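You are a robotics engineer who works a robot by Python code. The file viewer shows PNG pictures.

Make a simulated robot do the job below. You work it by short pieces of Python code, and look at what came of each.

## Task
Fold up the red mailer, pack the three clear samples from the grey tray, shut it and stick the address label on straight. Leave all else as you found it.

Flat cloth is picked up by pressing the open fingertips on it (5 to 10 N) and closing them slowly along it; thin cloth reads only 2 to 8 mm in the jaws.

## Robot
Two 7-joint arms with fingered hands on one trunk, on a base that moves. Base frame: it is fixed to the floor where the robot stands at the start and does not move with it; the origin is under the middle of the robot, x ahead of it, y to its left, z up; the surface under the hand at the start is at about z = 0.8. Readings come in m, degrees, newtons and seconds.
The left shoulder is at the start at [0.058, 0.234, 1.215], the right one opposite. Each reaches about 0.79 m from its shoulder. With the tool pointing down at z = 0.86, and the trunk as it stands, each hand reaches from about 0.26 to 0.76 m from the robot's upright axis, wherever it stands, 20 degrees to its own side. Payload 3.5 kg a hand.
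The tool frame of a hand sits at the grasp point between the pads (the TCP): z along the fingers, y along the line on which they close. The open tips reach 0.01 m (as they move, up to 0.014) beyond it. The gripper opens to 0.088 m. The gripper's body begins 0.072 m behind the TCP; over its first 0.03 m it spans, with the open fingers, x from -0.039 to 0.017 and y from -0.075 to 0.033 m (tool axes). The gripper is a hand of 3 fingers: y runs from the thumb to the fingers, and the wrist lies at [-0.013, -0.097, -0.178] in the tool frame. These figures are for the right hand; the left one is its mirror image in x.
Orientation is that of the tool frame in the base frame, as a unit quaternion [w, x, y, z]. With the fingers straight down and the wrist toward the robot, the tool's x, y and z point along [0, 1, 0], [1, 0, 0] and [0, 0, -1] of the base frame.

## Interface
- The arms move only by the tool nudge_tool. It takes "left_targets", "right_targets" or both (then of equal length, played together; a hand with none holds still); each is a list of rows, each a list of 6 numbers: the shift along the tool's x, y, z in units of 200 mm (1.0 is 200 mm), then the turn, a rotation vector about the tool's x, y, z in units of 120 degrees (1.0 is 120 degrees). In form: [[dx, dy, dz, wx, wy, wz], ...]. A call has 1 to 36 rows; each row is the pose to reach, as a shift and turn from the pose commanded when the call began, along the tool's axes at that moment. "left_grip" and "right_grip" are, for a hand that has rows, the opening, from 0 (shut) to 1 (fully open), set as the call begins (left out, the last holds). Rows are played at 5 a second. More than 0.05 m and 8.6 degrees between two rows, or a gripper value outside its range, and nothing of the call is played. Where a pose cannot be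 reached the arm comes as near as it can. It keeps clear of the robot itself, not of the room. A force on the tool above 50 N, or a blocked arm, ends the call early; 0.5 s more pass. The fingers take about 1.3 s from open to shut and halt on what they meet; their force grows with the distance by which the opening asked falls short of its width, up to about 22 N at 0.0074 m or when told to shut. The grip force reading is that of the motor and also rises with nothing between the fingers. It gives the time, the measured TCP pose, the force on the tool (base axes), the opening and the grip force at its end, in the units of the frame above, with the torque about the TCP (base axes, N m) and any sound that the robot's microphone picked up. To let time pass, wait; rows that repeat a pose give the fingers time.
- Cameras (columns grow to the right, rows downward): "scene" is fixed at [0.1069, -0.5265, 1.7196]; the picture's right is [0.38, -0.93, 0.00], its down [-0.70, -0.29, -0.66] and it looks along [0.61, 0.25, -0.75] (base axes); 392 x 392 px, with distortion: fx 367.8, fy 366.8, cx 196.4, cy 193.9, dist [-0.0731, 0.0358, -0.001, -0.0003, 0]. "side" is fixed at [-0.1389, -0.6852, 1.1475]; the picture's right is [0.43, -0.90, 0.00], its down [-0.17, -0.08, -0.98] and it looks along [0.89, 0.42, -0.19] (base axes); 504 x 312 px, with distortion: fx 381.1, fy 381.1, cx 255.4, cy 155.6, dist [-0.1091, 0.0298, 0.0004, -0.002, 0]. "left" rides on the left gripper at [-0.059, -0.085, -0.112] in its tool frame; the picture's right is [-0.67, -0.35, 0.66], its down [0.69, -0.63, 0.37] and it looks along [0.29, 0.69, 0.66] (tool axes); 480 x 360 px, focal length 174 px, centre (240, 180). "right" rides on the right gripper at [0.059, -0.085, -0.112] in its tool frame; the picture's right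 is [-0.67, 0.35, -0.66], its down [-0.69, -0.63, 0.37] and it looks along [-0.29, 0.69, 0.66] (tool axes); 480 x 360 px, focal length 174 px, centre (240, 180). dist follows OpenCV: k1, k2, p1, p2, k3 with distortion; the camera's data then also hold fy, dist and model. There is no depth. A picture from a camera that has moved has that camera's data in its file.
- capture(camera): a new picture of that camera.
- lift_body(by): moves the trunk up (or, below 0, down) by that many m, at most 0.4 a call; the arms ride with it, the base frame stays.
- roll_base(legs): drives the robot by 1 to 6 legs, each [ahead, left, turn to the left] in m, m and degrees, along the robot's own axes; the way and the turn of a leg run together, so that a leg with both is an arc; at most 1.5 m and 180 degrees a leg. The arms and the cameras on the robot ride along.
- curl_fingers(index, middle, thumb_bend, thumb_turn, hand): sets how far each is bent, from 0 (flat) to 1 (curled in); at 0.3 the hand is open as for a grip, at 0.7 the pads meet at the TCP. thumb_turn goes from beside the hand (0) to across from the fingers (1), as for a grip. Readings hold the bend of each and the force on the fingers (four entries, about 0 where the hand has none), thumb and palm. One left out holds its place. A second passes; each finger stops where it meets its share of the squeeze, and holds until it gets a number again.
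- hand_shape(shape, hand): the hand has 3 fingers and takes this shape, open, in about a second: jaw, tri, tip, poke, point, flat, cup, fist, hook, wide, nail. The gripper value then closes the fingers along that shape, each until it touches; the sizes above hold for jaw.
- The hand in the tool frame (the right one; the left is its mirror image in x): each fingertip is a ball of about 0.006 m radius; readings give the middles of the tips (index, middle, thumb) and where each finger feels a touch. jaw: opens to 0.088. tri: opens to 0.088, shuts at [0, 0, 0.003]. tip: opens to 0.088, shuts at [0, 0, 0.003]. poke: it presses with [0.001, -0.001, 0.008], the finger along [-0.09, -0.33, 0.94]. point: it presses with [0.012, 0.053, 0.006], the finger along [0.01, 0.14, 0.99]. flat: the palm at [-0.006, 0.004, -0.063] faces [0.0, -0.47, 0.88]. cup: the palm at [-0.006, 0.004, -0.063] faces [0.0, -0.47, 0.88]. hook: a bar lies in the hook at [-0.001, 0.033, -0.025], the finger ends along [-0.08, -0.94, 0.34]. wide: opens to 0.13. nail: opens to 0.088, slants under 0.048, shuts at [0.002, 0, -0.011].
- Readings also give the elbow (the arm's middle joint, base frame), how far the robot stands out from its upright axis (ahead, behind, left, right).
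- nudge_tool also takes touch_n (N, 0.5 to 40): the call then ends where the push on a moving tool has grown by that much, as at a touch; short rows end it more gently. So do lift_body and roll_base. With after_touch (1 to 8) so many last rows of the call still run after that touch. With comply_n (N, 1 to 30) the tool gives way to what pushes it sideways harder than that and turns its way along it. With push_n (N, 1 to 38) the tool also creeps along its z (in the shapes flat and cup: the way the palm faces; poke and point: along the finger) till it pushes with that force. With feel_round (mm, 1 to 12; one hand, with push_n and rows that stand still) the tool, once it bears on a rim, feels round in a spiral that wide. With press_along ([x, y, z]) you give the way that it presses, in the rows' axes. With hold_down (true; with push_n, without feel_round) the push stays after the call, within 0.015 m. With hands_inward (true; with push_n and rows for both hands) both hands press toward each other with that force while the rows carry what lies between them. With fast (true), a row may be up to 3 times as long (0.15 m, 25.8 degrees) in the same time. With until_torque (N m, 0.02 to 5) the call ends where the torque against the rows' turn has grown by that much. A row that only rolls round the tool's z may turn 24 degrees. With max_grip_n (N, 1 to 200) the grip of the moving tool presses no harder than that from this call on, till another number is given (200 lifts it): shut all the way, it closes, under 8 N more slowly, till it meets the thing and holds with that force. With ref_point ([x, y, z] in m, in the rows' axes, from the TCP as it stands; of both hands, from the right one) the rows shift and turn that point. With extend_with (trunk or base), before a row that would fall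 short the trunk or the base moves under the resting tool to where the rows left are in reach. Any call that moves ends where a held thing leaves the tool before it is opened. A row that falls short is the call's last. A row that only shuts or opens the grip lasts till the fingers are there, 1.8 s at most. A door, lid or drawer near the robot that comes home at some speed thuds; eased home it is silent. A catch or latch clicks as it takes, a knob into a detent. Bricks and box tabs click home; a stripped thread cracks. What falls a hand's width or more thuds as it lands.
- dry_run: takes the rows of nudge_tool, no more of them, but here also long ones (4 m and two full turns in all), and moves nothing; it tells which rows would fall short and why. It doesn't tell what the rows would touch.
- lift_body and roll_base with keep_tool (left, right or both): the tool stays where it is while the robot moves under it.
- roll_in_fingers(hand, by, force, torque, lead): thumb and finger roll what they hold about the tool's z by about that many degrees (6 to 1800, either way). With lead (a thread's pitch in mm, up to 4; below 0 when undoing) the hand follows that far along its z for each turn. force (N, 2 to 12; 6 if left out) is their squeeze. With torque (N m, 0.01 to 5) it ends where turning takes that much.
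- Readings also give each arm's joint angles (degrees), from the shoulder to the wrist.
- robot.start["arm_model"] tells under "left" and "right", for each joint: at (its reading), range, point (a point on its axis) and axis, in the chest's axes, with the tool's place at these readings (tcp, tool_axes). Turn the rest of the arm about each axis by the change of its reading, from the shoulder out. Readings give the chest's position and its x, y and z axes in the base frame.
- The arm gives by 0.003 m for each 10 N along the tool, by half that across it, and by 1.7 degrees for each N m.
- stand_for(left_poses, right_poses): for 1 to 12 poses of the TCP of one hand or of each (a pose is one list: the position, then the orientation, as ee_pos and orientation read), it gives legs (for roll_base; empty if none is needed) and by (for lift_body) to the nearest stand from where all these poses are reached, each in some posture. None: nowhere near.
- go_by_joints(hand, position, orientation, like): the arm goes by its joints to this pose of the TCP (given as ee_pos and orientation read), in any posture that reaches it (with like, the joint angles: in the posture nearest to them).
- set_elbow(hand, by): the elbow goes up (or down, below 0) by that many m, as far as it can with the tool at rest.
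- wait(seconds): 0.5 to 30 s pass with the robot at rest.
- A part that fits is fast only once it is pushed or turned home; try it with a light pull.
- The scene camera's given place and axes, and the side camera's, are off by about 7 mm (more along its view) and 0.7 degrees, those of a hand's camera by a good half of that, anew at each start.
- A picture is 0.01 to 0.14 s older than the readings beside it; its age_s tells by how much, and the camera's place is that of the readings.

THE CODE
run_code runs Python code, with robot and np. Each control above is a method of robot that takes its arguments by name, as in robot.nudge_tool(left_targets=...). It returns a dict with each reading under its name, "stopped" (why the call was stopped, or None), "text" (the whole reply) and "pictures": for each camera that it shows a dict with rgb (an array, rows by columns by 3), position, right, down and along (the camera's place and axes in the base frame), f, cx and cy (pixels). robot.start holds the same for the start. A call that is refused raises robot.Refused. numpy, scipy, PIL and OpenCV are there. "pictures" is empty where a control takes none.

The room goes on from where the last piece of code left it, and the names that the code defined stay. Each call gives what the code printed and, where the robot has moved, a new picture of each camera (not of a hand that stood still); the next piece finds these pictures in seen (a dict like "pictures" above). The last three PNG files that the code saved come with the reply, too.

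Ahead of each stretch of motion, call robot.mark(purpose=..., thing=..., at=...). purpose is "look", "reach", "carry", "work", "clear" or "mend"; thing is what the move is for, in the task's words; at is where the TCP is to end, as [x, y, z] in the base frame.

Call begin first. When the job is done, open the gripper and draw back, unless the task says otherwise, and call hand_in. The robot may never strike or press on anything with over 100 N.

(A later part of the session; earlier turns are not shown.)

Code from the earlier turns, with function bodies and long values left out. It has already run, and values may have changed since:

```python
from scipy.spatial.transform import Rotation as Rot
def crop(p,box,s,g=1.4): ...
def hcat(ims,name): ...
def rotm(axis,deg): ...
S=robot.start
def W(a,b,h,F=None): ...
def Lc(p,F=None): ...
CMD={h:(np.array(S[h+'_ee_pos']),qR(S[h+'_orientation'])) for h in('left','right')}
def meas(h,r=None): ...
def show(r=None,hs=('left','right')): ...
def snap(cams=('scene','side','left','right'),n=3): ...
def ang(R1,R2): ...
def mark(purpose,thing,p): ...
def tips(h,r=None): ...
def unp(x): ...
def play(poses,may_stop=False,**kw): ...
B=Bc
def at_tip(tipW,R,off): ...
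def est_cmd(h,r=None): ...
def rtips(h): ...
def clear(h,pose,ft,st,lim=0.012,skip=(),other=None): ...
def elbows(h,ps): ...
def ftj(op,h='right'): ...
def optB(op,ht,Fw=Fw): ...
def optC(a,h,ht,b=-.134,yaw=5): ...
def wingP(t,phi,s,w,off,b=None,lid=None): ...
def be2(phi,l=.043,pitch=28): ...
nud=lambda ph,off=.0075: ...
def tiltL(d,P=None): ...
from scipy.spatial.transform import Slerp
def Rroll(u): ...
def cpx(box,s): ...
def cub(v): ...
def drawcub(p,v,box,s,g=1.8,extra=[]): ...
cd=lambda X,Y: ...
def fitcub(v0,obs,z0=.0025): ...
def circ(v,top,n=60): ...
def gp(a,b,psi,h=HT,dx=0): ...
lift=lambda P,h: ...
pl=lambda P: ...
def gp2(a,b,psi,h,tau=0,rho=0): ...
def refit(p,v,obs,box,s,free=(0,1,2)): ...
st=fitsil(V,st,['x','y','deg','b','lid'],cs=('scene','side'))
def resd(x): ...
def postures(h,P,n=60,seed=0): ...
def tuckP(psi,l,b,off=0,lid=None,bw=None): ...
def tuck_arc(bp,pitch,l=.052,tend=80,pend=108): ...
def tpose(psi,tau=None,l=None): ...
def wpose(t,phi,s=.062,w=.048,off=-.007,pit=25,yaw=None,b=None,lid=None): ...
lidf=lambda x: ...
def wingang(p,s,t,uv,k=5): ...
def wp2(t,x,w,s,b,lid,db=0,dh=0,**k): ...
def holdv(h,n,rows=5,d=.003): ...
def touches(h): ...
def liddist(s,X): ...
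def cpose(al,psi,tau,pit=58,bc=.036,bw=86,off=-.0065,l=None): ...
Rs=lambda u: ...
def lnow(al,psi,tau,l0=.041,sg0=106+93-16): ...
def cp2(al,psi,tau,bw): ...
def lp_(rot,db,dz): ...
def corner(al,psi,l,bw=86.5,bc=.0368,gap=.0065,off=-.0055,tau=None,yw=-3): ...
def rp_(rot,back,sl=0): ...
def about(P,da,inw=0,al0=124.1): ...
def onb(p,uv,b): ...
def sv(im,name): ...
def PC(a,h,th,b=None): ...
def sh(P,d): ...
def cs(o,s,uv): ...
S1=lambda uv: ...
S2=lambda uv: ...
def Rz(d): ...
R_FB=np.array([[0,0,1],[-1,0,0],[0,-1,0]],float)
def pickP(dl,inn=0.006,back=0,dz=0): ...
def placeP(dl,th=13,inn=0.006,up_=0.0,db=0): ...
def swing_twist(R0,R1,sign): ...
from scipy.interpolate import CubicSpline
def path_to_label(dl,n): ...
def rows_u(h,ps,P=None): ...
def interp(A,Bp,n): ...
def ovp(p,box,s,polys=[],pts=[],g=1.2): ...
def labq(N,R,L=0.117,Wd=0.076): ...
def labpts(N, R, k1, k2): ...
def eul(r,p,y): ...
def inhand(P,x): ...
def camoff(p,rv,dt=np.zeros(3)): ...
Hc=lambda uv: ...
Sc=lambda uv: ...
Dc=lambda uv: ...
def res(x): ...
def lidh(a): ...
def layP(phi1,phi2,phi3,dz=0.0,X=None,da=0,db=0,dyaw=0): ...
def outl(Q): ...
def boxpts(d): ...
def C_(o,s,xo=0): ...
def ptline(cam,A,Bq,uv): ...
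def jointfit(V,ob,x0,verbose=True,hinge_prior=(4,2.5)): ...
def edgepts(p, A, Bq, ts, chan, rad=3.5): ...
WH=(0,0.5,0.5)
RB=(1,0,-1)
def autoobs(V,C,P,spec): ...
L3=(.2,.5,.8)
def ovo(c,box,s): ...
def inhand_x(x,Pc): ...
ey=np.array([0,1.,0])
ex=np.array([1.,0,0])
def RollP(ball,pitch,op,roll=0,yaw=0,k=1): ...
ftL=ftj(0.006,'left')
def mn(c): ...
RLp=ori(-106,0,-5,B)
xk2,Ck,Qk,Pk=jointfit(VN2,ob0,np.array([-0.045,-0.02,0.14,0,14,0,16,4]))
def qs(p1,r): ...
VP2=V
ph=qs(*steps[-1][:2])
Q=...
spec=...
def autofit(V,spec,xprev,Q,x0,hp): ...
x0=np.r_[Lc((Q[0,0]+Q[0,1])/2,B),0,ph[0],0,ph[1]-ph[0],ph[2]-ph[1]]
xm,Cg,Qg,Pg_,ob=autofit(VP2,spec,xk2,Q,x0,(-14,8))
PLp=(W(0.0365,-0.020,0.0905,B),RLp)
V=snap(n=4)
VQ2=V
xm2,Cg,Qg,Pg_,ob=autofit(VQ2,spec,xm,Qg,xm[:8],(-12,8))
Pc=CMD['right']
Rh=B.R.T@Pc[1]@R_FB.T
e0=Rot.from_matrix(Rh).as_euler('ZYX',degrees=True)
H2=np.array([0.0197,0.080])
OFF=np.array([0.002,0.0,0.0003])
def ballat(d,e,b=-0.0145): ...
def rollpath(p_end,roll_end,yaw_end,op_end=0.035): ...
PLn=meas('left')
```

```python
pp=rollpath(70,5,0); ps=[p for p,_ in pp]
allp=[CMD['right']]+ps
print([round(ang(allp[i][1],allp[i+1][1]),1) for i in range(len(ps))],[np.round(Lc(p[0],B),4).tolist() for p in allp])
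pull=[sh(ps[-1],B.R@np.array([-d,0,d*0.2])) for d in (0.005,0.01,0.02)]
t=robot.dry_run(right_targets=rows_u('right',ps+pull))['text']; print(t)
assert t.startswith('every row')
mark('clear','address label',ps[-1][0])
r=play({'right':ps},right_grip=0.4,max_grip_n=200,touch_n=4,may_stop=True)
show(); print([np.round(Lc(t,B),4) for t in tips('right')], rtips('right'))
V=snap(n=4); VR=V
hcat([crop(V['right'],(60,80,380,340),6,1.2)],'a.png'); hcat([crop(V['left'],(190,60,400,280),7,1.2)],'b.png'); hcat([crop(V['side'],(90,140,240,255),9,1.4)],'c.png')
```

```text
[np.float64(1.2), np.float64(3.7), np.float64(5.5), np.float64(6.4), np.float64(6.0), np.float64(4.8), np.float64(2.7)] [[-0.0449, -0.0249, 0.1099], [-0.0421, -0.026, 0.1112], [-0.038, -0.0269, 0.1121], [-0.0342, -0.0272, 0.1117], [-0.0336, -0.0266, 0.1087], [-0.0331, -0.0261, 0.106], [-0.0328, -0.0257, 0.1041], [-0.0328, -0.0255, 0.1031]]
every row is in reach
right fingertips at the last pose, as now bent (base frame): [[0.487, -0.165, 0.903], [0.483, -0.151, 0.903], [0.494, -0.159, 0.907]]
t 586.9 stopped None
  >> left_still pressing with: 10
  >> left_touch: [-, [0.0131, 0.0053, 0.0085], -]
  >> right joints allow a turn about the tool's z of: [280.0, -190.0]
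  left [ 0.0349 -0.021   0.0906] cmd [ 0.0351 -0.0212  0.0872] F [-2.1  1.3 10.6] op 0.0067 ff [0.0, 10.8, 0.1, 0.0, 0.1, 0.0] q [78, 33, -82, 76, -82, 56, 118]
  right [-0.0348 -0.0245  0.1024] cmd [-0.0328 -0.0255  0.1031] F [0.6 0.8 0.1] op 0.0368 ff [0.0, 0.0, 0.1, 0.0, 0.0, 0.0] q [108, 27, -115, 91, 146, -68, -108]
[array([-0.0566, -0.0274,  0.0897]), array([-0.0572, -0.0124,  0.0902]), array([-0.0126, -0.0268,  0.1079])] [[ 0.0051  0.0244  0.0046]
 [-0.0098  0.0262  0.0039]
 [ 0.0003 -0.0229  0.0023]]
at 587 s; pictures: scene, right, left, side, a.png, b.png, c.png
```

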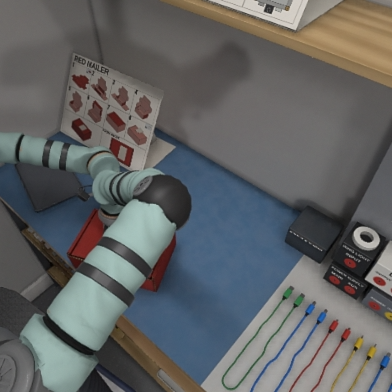

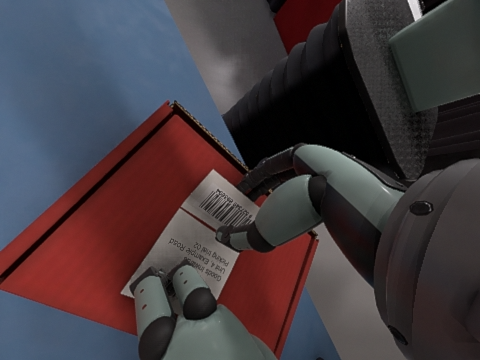

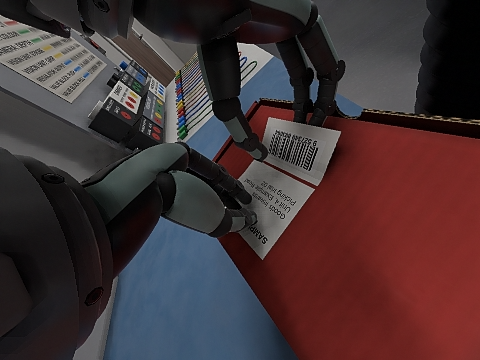

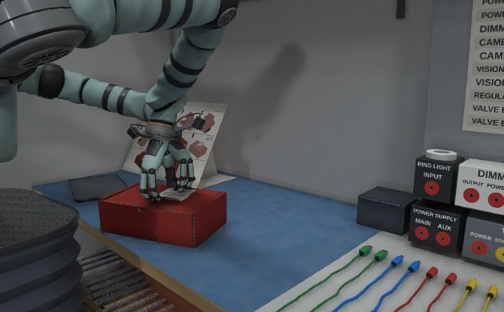

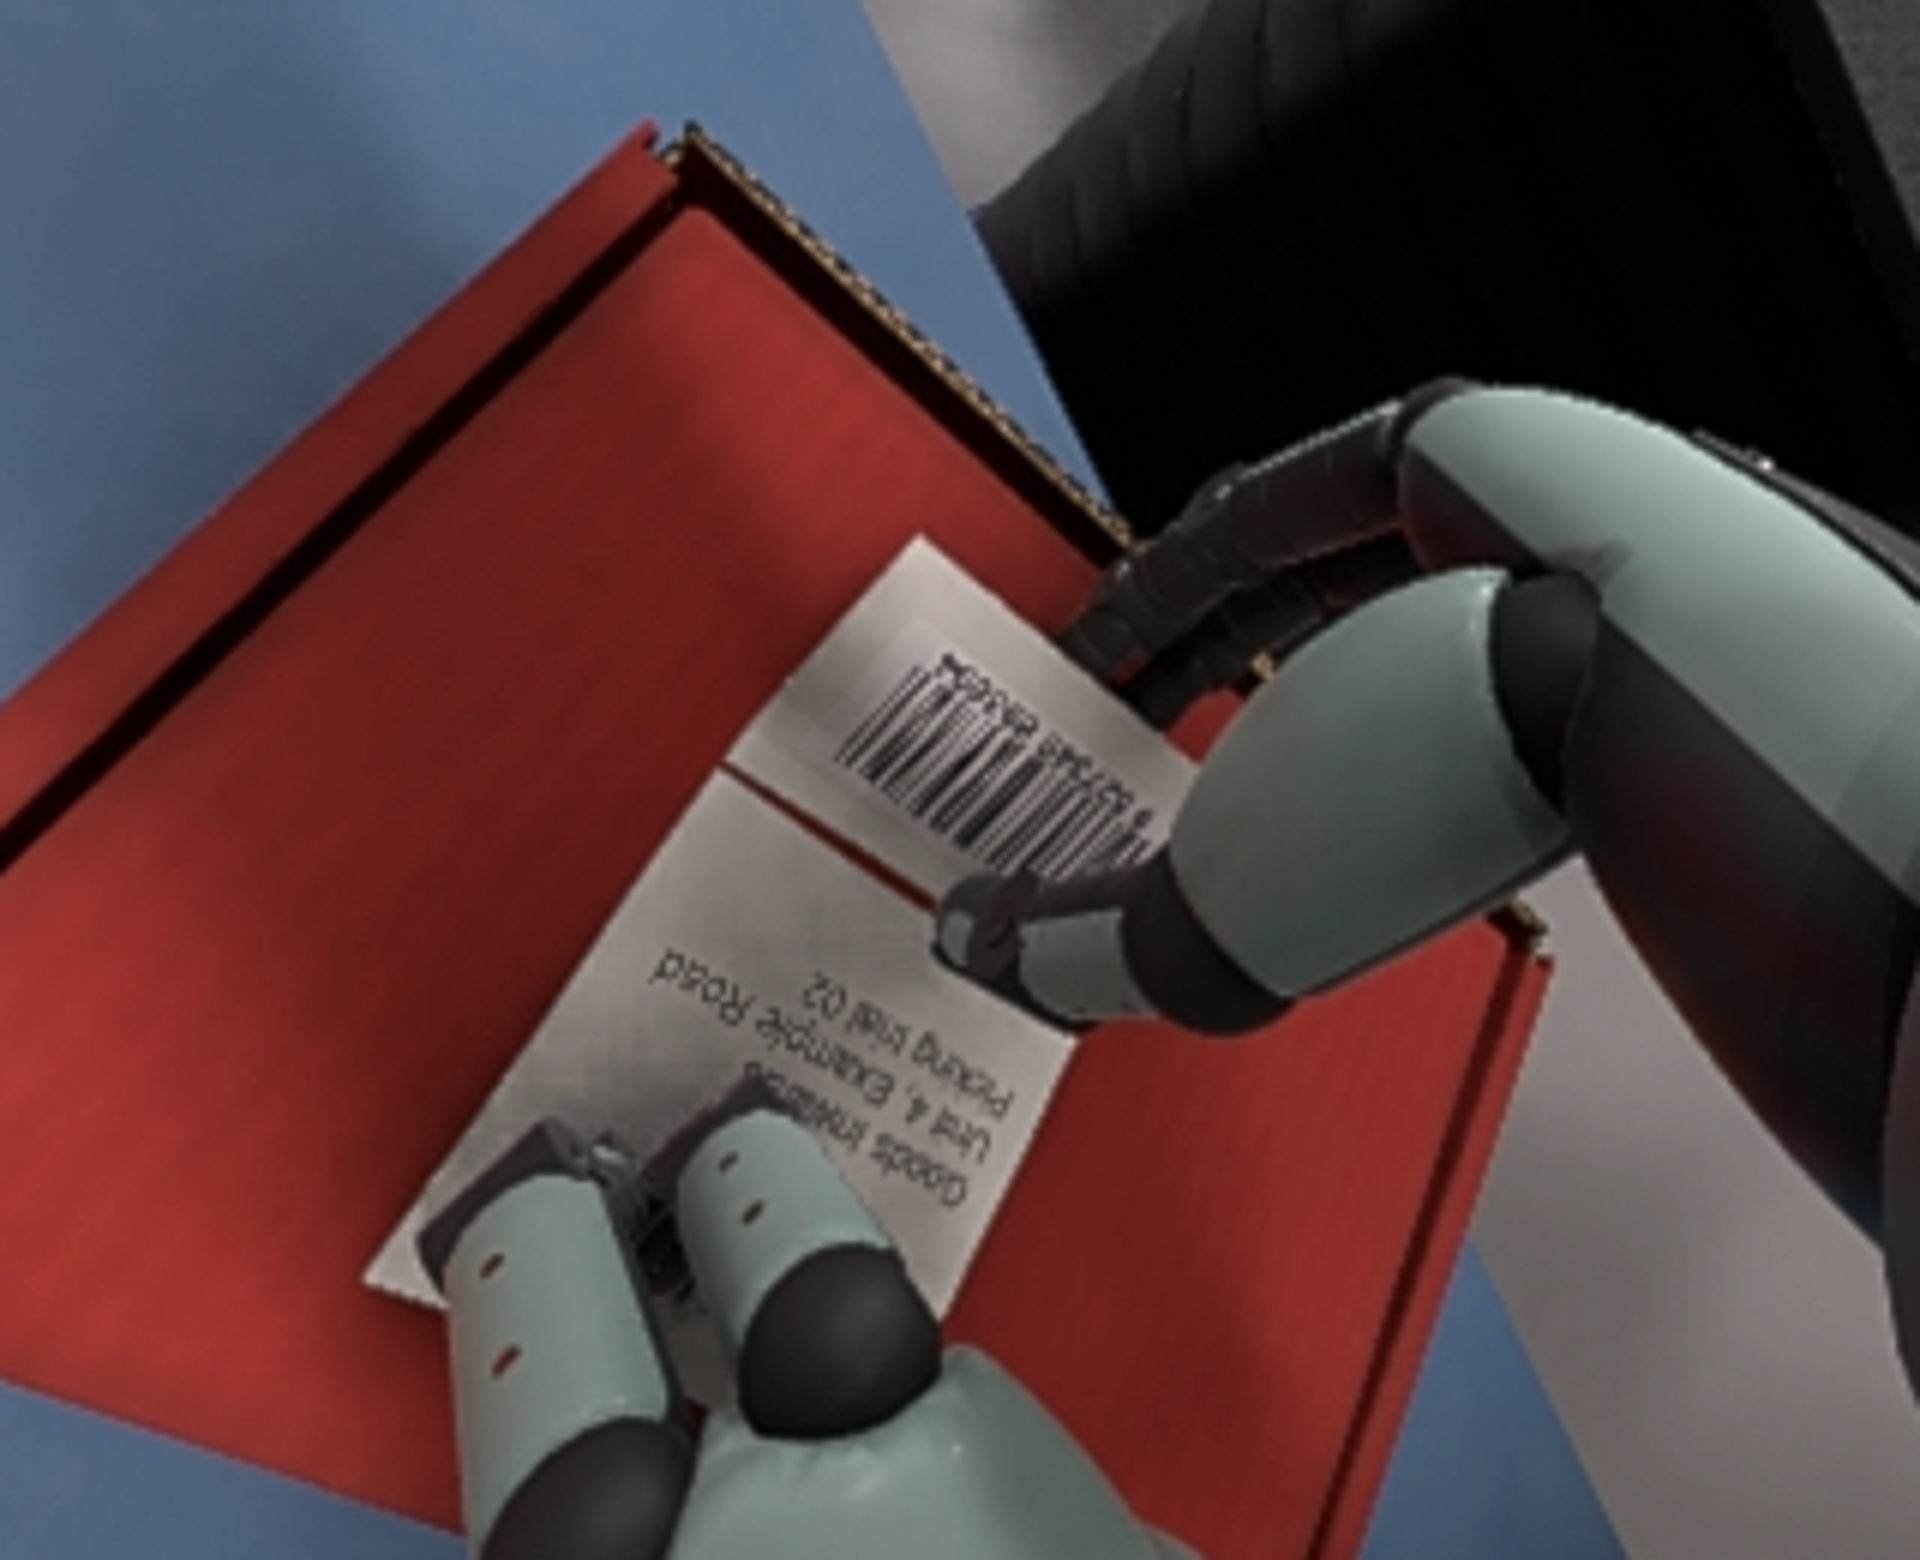

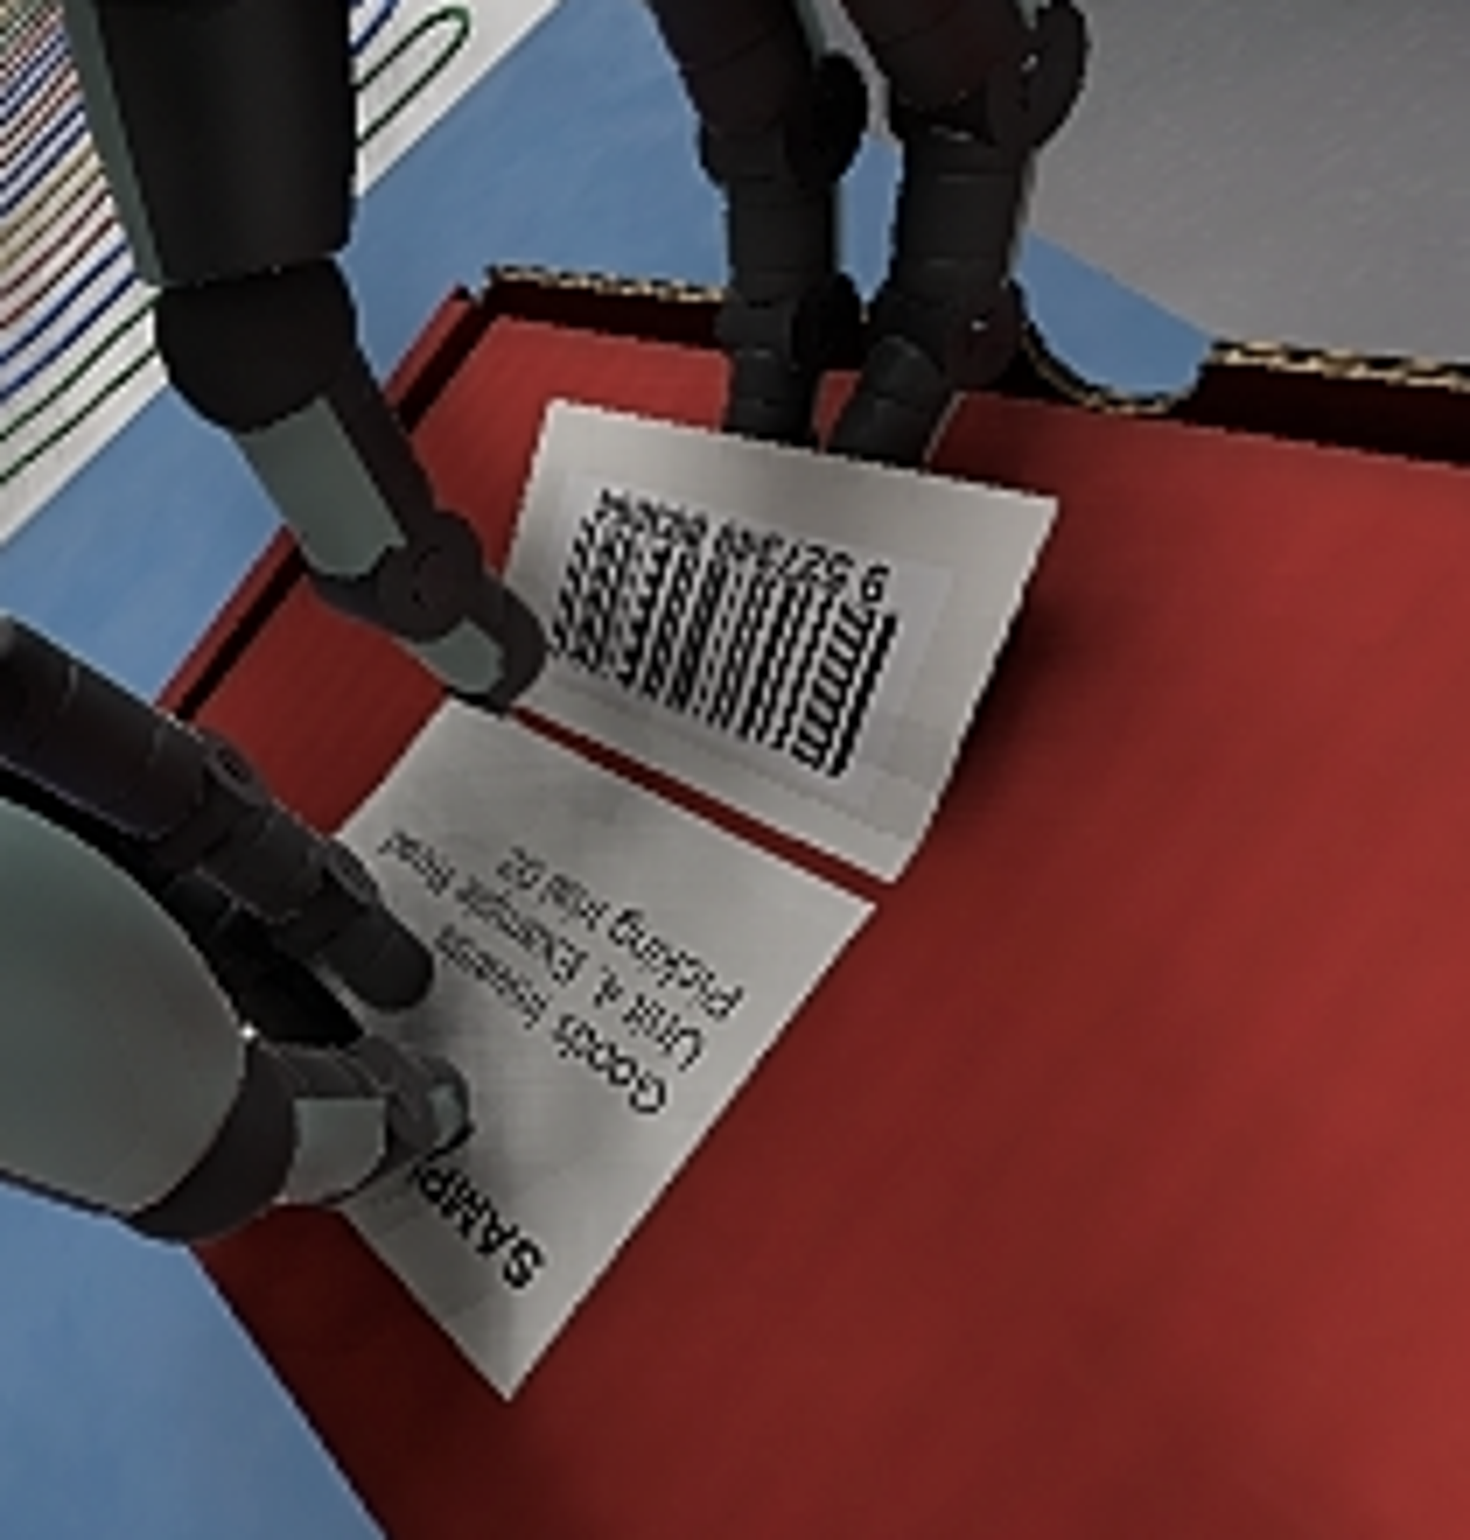

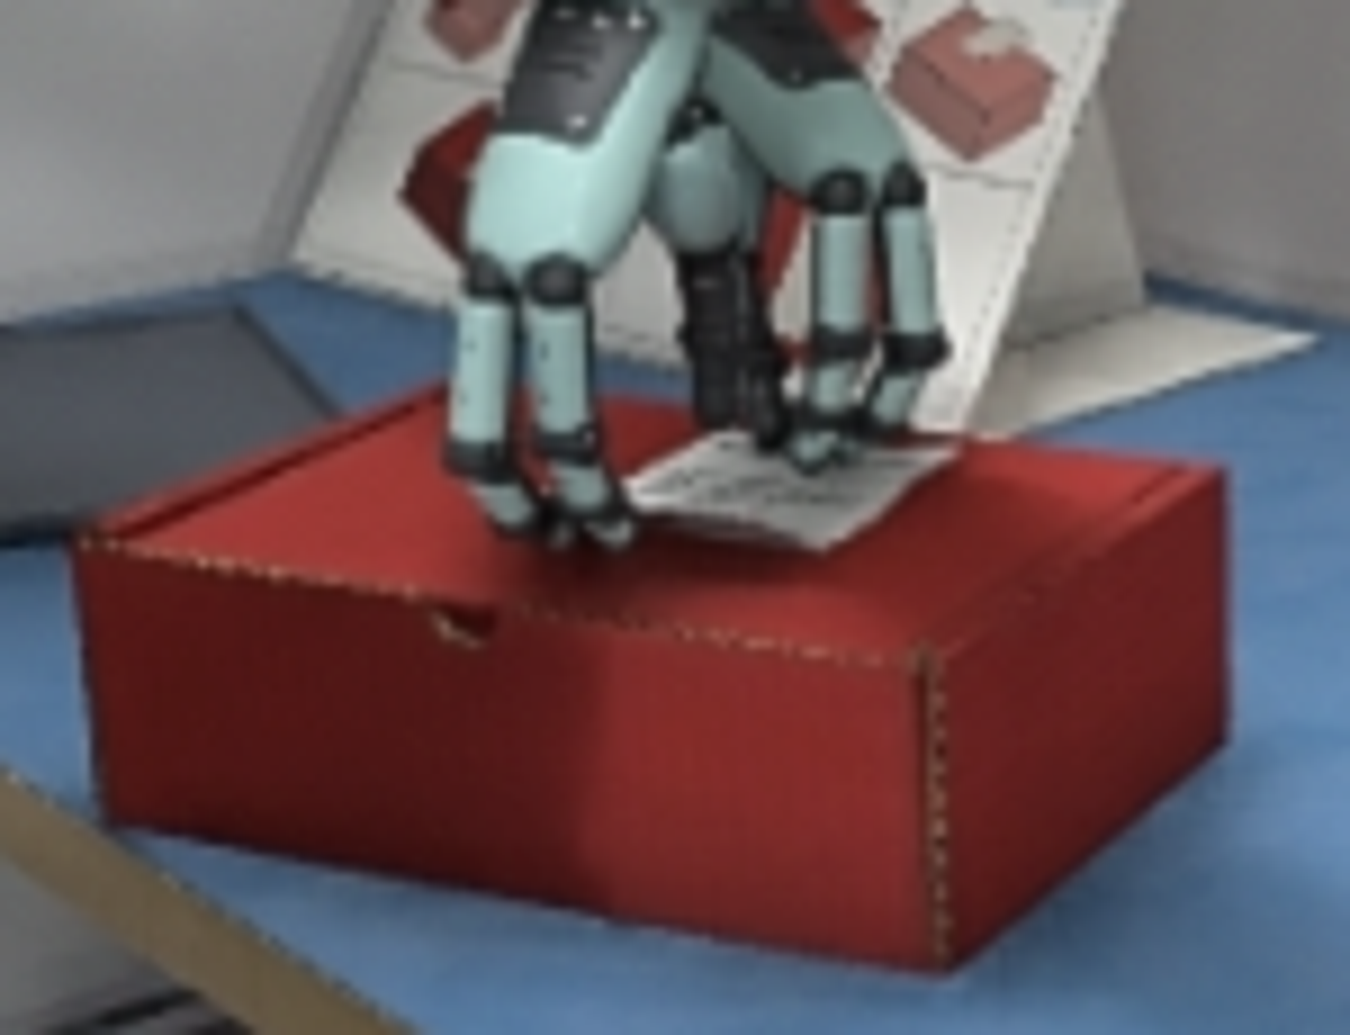

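```python
Pc=CMD['right']
pull=[sh(Pc,B.R@np.array([-d,0,u])) for d,u in ((0.003,0),(0.007,0),(0.012,0.001),(0.017,0.003),(0.021,0.006))]
mark('clear','address label',pull[-1][0])
r=play({'right':pull},touch_n=3,may_stop=True)
show(); print([np.round(Lc(t,B),4) for t in tips('right')])
V=snap(n=4); VR2=V
hcat([crop(V['right'],(60,80,380,340),5,1.2)],'a.png'); hcat([crop(V['left'],(190,60,400,280),6,1.2)],'b.png'); hcat([crop(V['side'],(90,140,240,255),9,1.4)],'c.png')
```

```text
t 589.0 stopped None
  >> left_still pressing with: 10
  >> left_touch: [-, [0.0128, 0.007, 0.0084], -]
  >> right joints allow a turn about the tool's z of: [270.0, -200.0]
  left [ 0.036  -0.0199  0.0906] cmd [ 0.0351 -0.0212  0.0872] F [-1.3  2.1  9.7] op 0.0076 ff [0.1, 9.8, 0.0, 0.0, 0.1, 0.0] q [78, 33, -82, 76, -82, 56, 118]
  right [-0.056  -0.0238  0.1085] cmd [-0.0538 -0.0255  0.1091] F [ 0.3 -0.6 -0.6] op 0.0356 ff [0.1, 0.0, 0.0, 0.0, 0.0, 0.0] q [109, 29, -116, 97, 144, -66, -105]
[array([-0.0777, -0.0267,  0.0957]), array([-0.0765, -0.0122,  0.0983]), array([-0.0338, -0.026 ,  0.1141])]
at 589 s; pictures: scene, right, side, a.png, b.png, c.png
```

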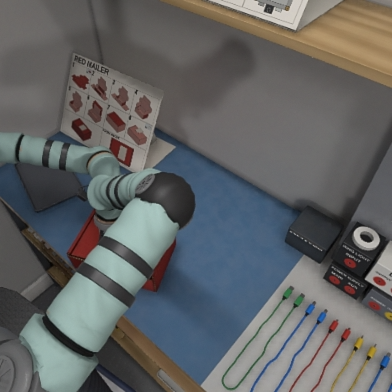

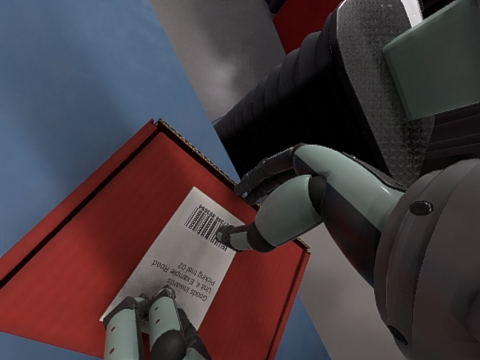

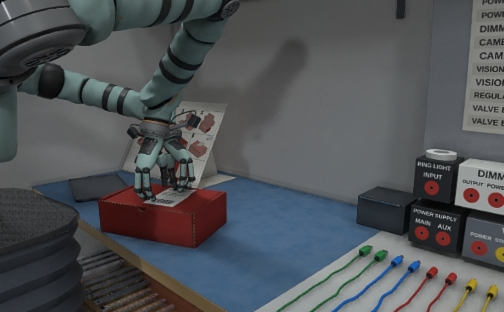

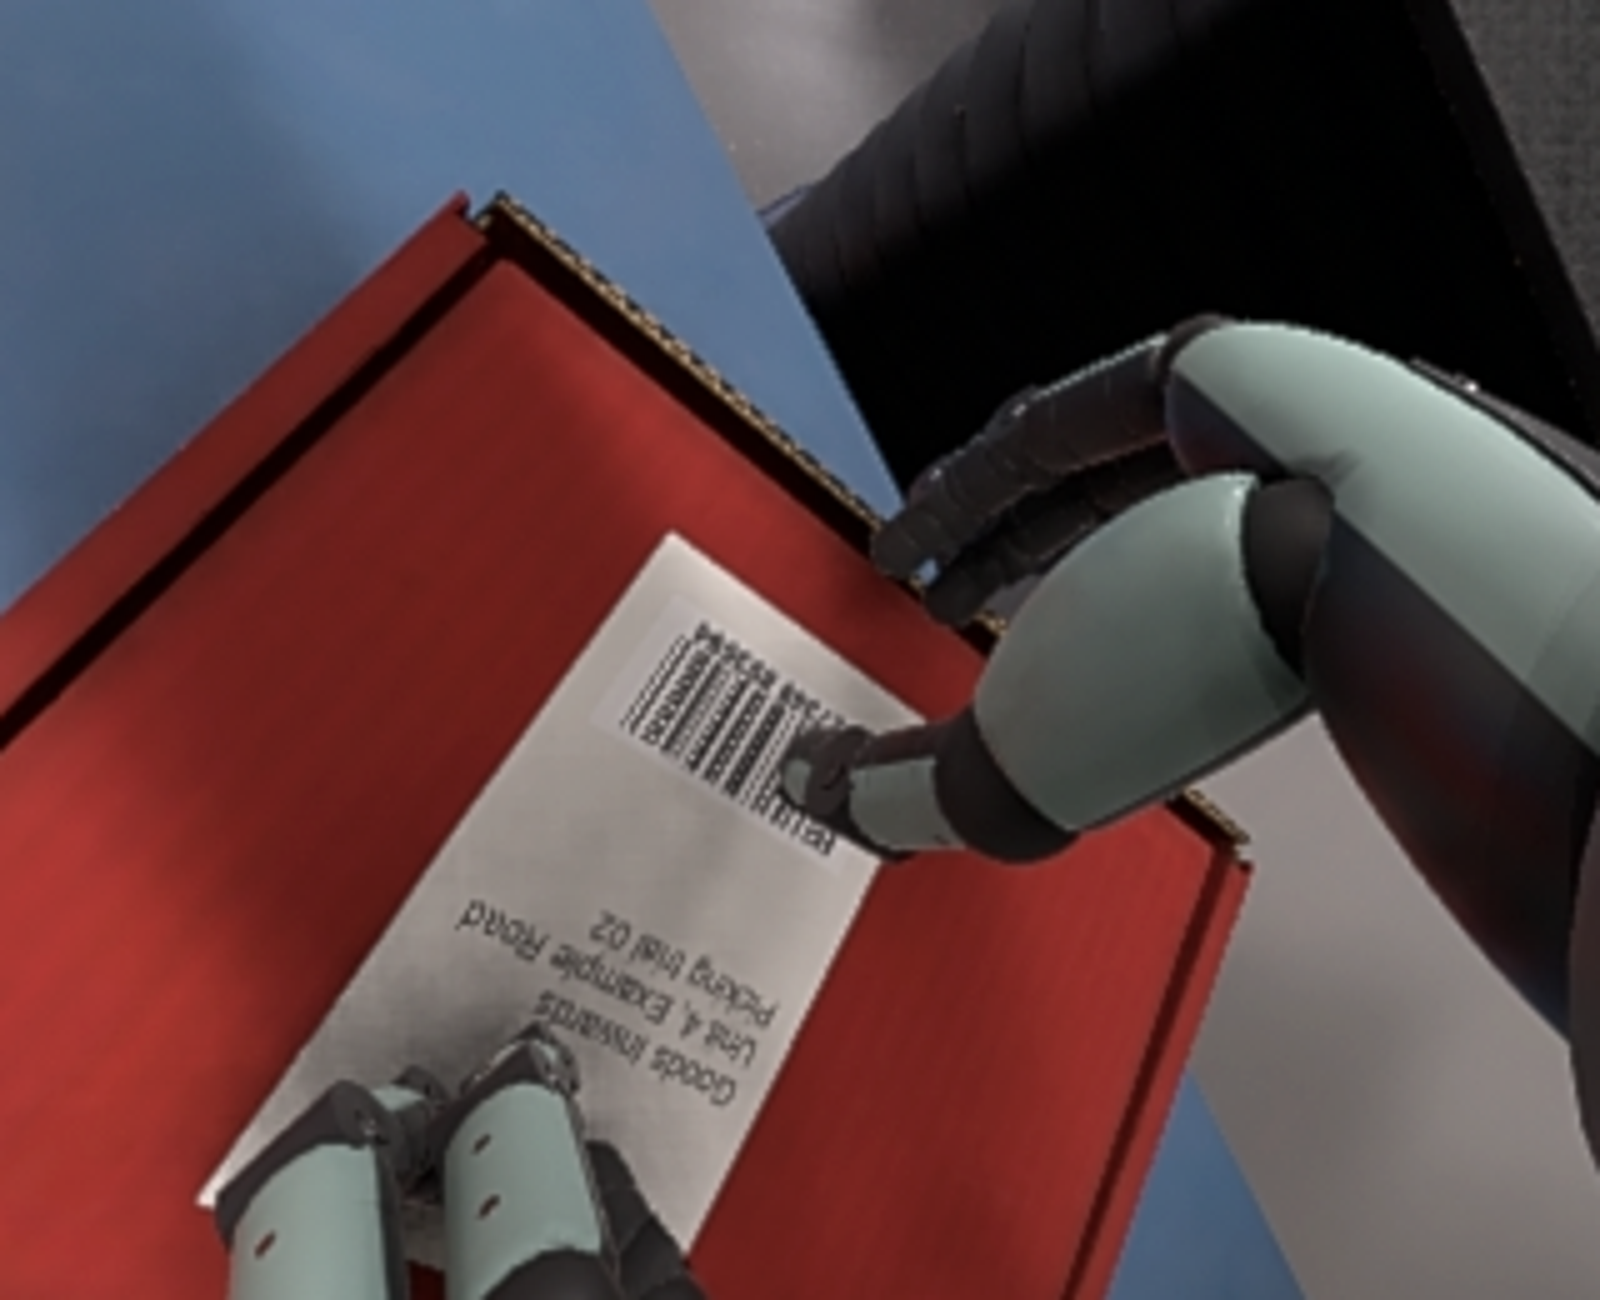

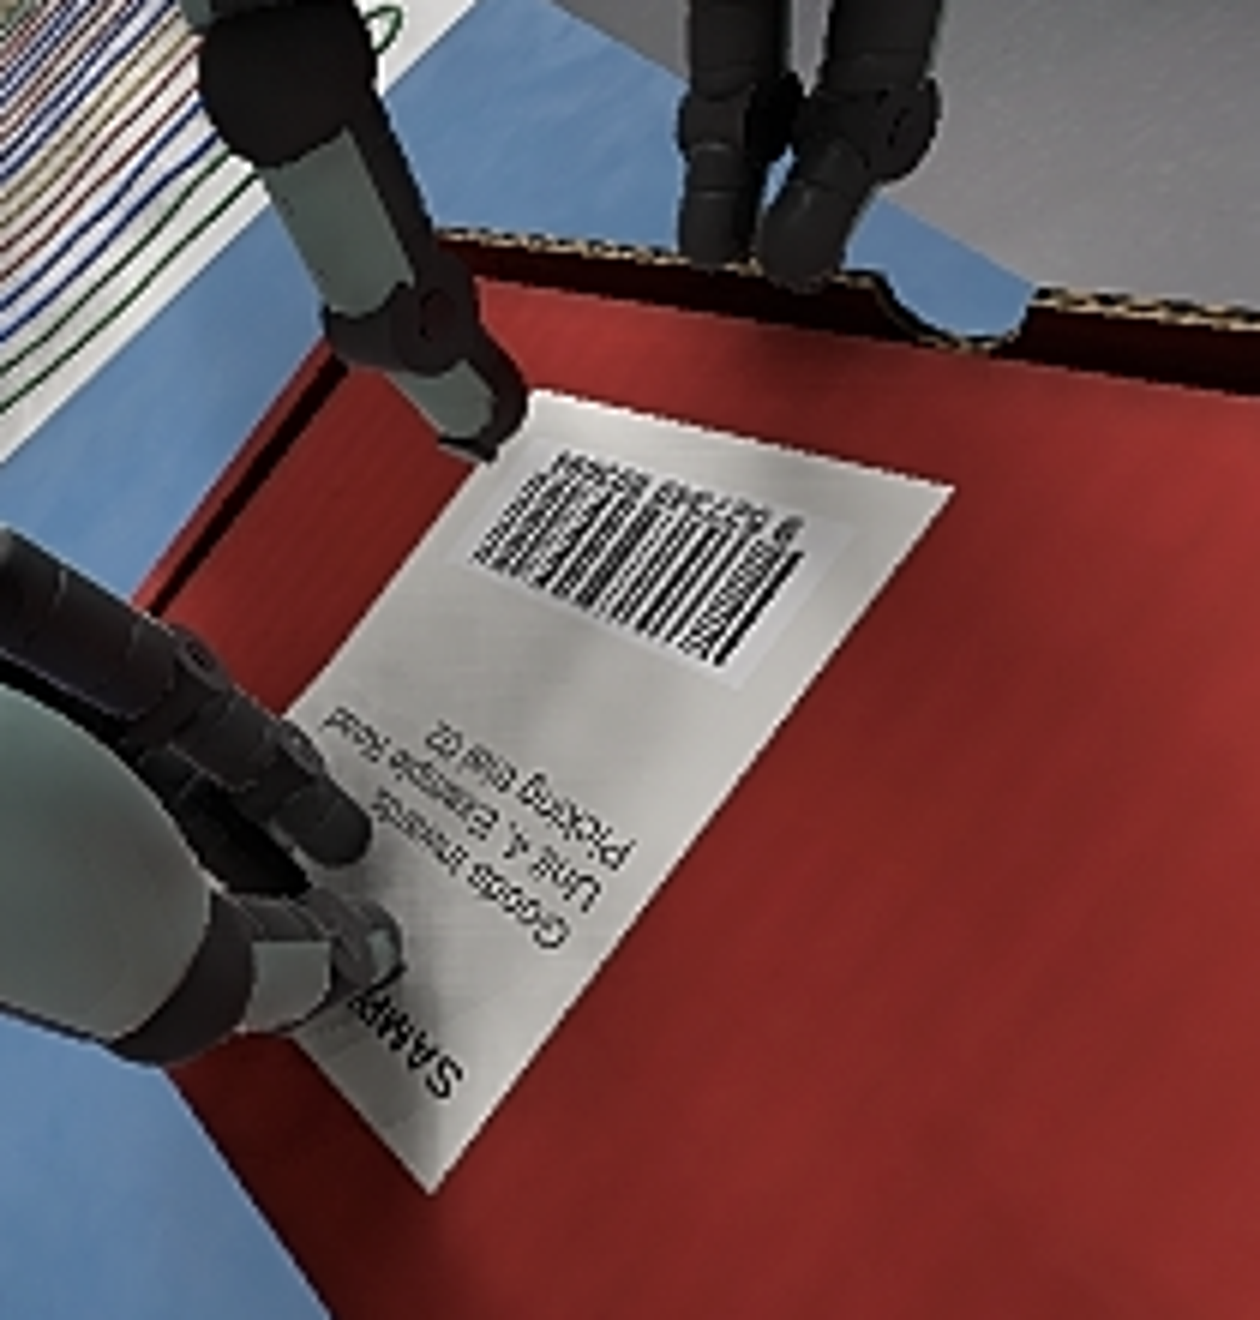

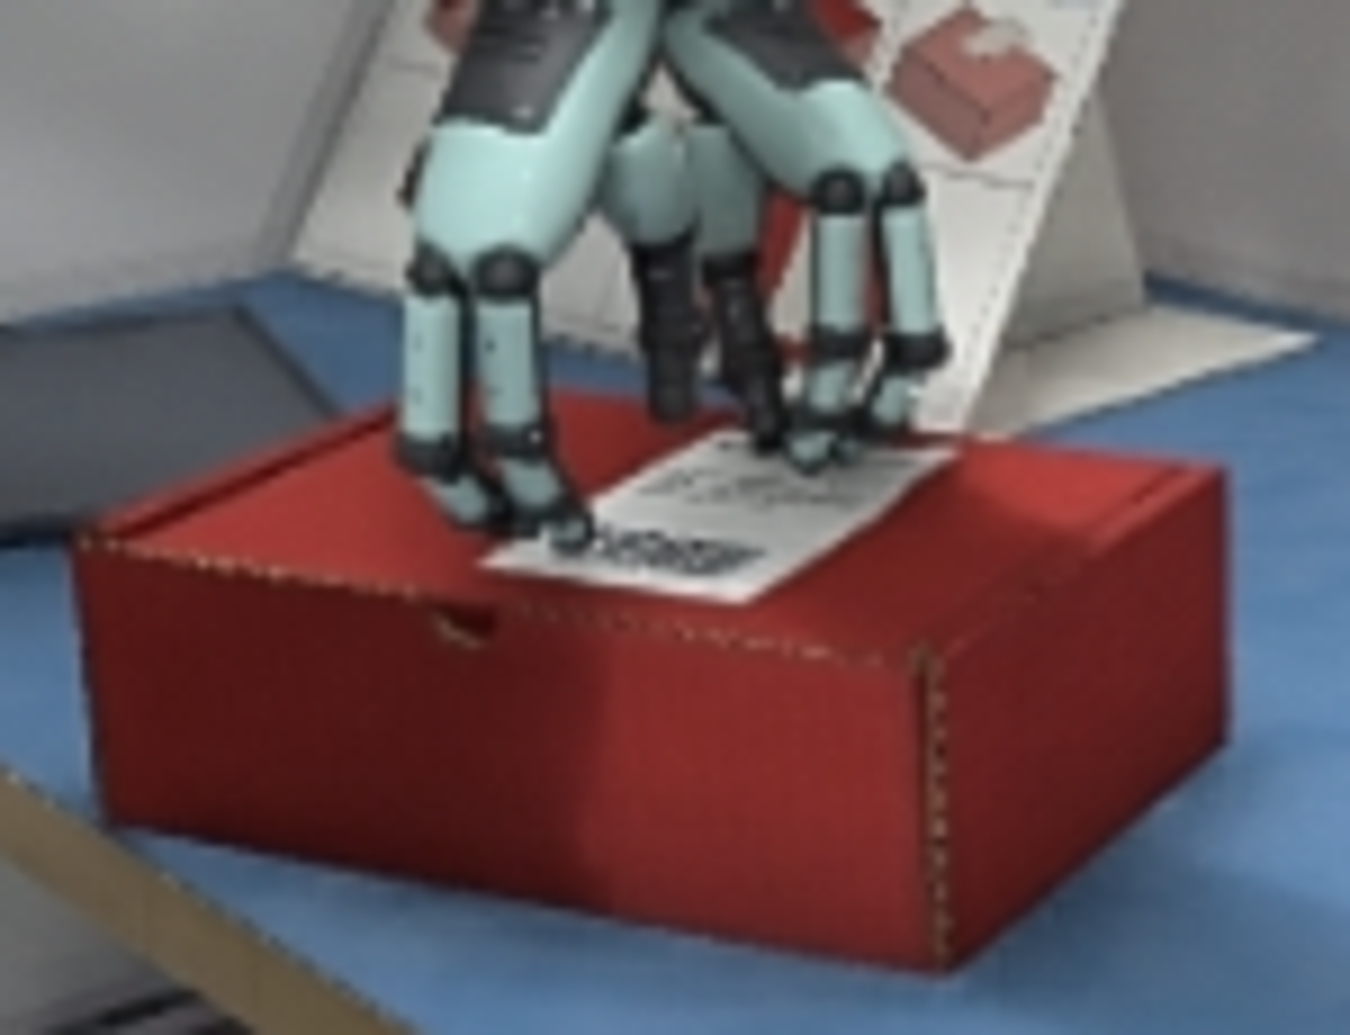

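```python
def HoldP(ball,pitch,tilt,op=0.035,yaw=0):
    R=B.R@Rz(yaw)@rotm(ex,tilt)@rotm(ey,pitch)@R_FB
    return at_tip(W(*ball,B),R,ftj(op)[0])
CMD['left']=est_cmd('left'); PLc=CMD['left']; tipoff=np.array([0.0089,0.0086,0.0032])
print('left contact now',np.round(Lc(PLc[0]+PLc[1]@tipoff,B),4))
hL=Lc(PLc[0]+PLc[1]@tipoff,B)[2]
def WP(a,b): return at_tip(W(a,b,hL-(0.042-a)*0.021,B),PLc[1],tipoff)
wipe_pts=[(-0.046,-0.022),(-0.046,0.004),(0.048,0.004),(0.048,-0.045),(-0.046,-0.045)]
for ball,pitch,tilt in (((-0.035,-0.100,0.0845),55,25),((-0.035,-0.100,0.0845),55,32),((-0.045,-0.102,0.0845),50,30)):
    P=HoldP(ball,pitch,tilt)
    print(pitch,tilt,[mn(clear('left',WP(a_,b_),ftL,st,lim=0.05,other=(P,ftj(0.035)))) for a_,b_ in ((0.0,-0.045),(-0.025,-0.045),(-0.046,-0.045),(-0.046,-0.022))])
    print('   ',clear('right',P,ftj(0.035),st,lim=0.008), np.round(elbows('right',interp(CMD['right'],P,6))[-1][1]))
```

```text
left contact now [ 0.0419 -0.0308  0.0838]
55 25 [('index/otherhand', 20), ('middle/otherhand', 13), ('indextip/tuck', 8), ('indextip/tuck', 8)]
    {'indextip/lid': -2, 'middletip/lid': 4, 'indextip/wR': 5, 'indextip/rR': 8, 'indextip/iR': 8} [  93.   55. -107.  103.  131.  -48. -135.]
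55 32 [('index/otherhand', 20), ('middle/otherhand', 12), ('indextip/tuck', 8), ('indextip/tuck', 8)]
    {'index/lid': 7, 'indextip/lid': -2, 'middletip/lid': 6, 'index/tuck': 8, 'indextip/tuck': 8, 'index/wR': 8, 'indextip/wR': 4, 'index/rR': 7, 'indextip/rR': 6, 'index/iR': 7, 'indextip/iR': 6} [  86.   58. -101.  101.  137.  -49. -144.]
50 30 [('index/otherhand', 26), ('index/otherhand', 18), ('indextip/tuck', 8), ('indextip/tuck', 8)]
    {'index/f': 5, 'indextip/f': 5, 'index/lid': 7, 'indextip/lid': -2, 'middletip/lid': 5, 'index/tuck': 8, 'indextip/tuck': 3, 'indextip/wR': 3, 'index/rR': 7, 'indextip/rR': 5, 'index/iR': 7, 'indextip/iR': 5} [  89.   60. -106.  109.  126.  -39. -138.]
at 589 s; pictures: none, as the robot has not moved
```

```python
Pc=CMD['right']; Pd=HoldP((-0.043,-0.101,0.0865),50,30)
slR=Slerp([0,1],Rot.from_matrix([Pc[1],Pd[1]]))
off0=ftj(0.035)[0]; b0=Lc(Pc[0]+Pc[1]@off0,B)
csB=CubicSpline([0,0.3,0.7,1],np.array([b0,(-0.072,-0.052,0.104),(-0.052,-0.092,0.102),(-0.043,-0.101,0.0865)]))
tt=np.linspace(0,1,9)[1:]; ss=0.6*tt+0.4*tt*tt*(3-2*tt)
ps=[at_tip(W(*csB(s),B),slR(min(1,s*1.08)).as_matrix(),off0) for s in ss]
print([min(clear('right',p,ftj(0.035),st,lim=0.03).values()) for p in ps],[mn(clear('left',PLc,ftL,st,lim=0.05,other=(p,ftj(0.035))))[1] for p in ps])
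mark('reach','red mailer',Pd[0])
r=play({'right':ps},may_stop=True)
show(hs=('right',)); print([np.round(Lc(t,B),4) for t in tips('right')])
mark('work','red mailer',Pd[0])
holdv('right',8)
show(); print([np.round(Lc(t,B),4) for t in tips('right')])
V=snap(n=3); VW0=V
hcat([crop(V['right'],(0,0,480,360),2,1.2),crop(V['left'],(0,0,480,360),2,1.2)],'a.png'); hcat([crop(V['side'],(90,140,240,255),9,1.4)],'c.png')
```

```text
[13, 16, 18, 18, 16, 12, 6, 0] [32, 32, 32, 32, 32, 32, 32, 32]
t 591.0 stopped None
  >> left_still pressing with: 10
  >> left_touch: [-, [0.0129, 0.0069, 0.0093], -]
  >> right joints allow a turn about the tool's z of: [240.0, -210.0]
  right [-0.0294 -0.1077  0.1045] cmd [-0.0276 -0.1058  0.1047] F [ 0.8 -0.9  0.1] op 0.0356 ff [0.0, 0.1, 0.0, 0.0, 0.1, 0.0] q [90, 61, -105, 110, 125, -40, -137]
[array([-0.0452, -0.1025,  0.0853]), array([-0.0458, -0.0908,  0.0944]), array([-0.0103, -0.1144,  0.1155])]
t 592.5 stopped None
  >> left_mean force: [1.45, 2.16, 10.14]
  >> left_still pressing with: 10
  >> left_touch: [-, [0.0133, 0.0068, 0.0098], -]
  >> right_mean force: [-1.95, 0.11, 6.38]
  >> right_still pressing with: 8
  >> right_touch: [[0.0074, 0.0218, 0.0092], -, -]
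  >> right joints allow a turn about the tool's z of: [240.0, -210.0]
  left [ 0.0362 -0.0199  0.0911] cmd [ 0.036  -0.0202  0.0877] F [ 2.2  0.9 11.5] op 0.007 ff [0.0, 11.2, 0.1, 0.0, 0.1, 0.0] q [78, 33, -82, 76, -82, 56, 118]
  right [-0.0314 -0.1068  0.098 ] cmd [-0.0307 -0.1064  0.0964] F [-0.9 -0.9  7.2] op 0.0358 ff [7.2, 0.0, 0.1, 0.0, 0.0, 0.0] q [89, 60, -105, 109, 124, -40, -137]
[array([-0.0455, -0.1019,  0.082 ]), array([-0.0479, -0.0899,  0.088 ]), array([-0.0124, -0.1135,  0.109 ])]
at 592 s; pictures: scene, right, side, a.png, c.png
```

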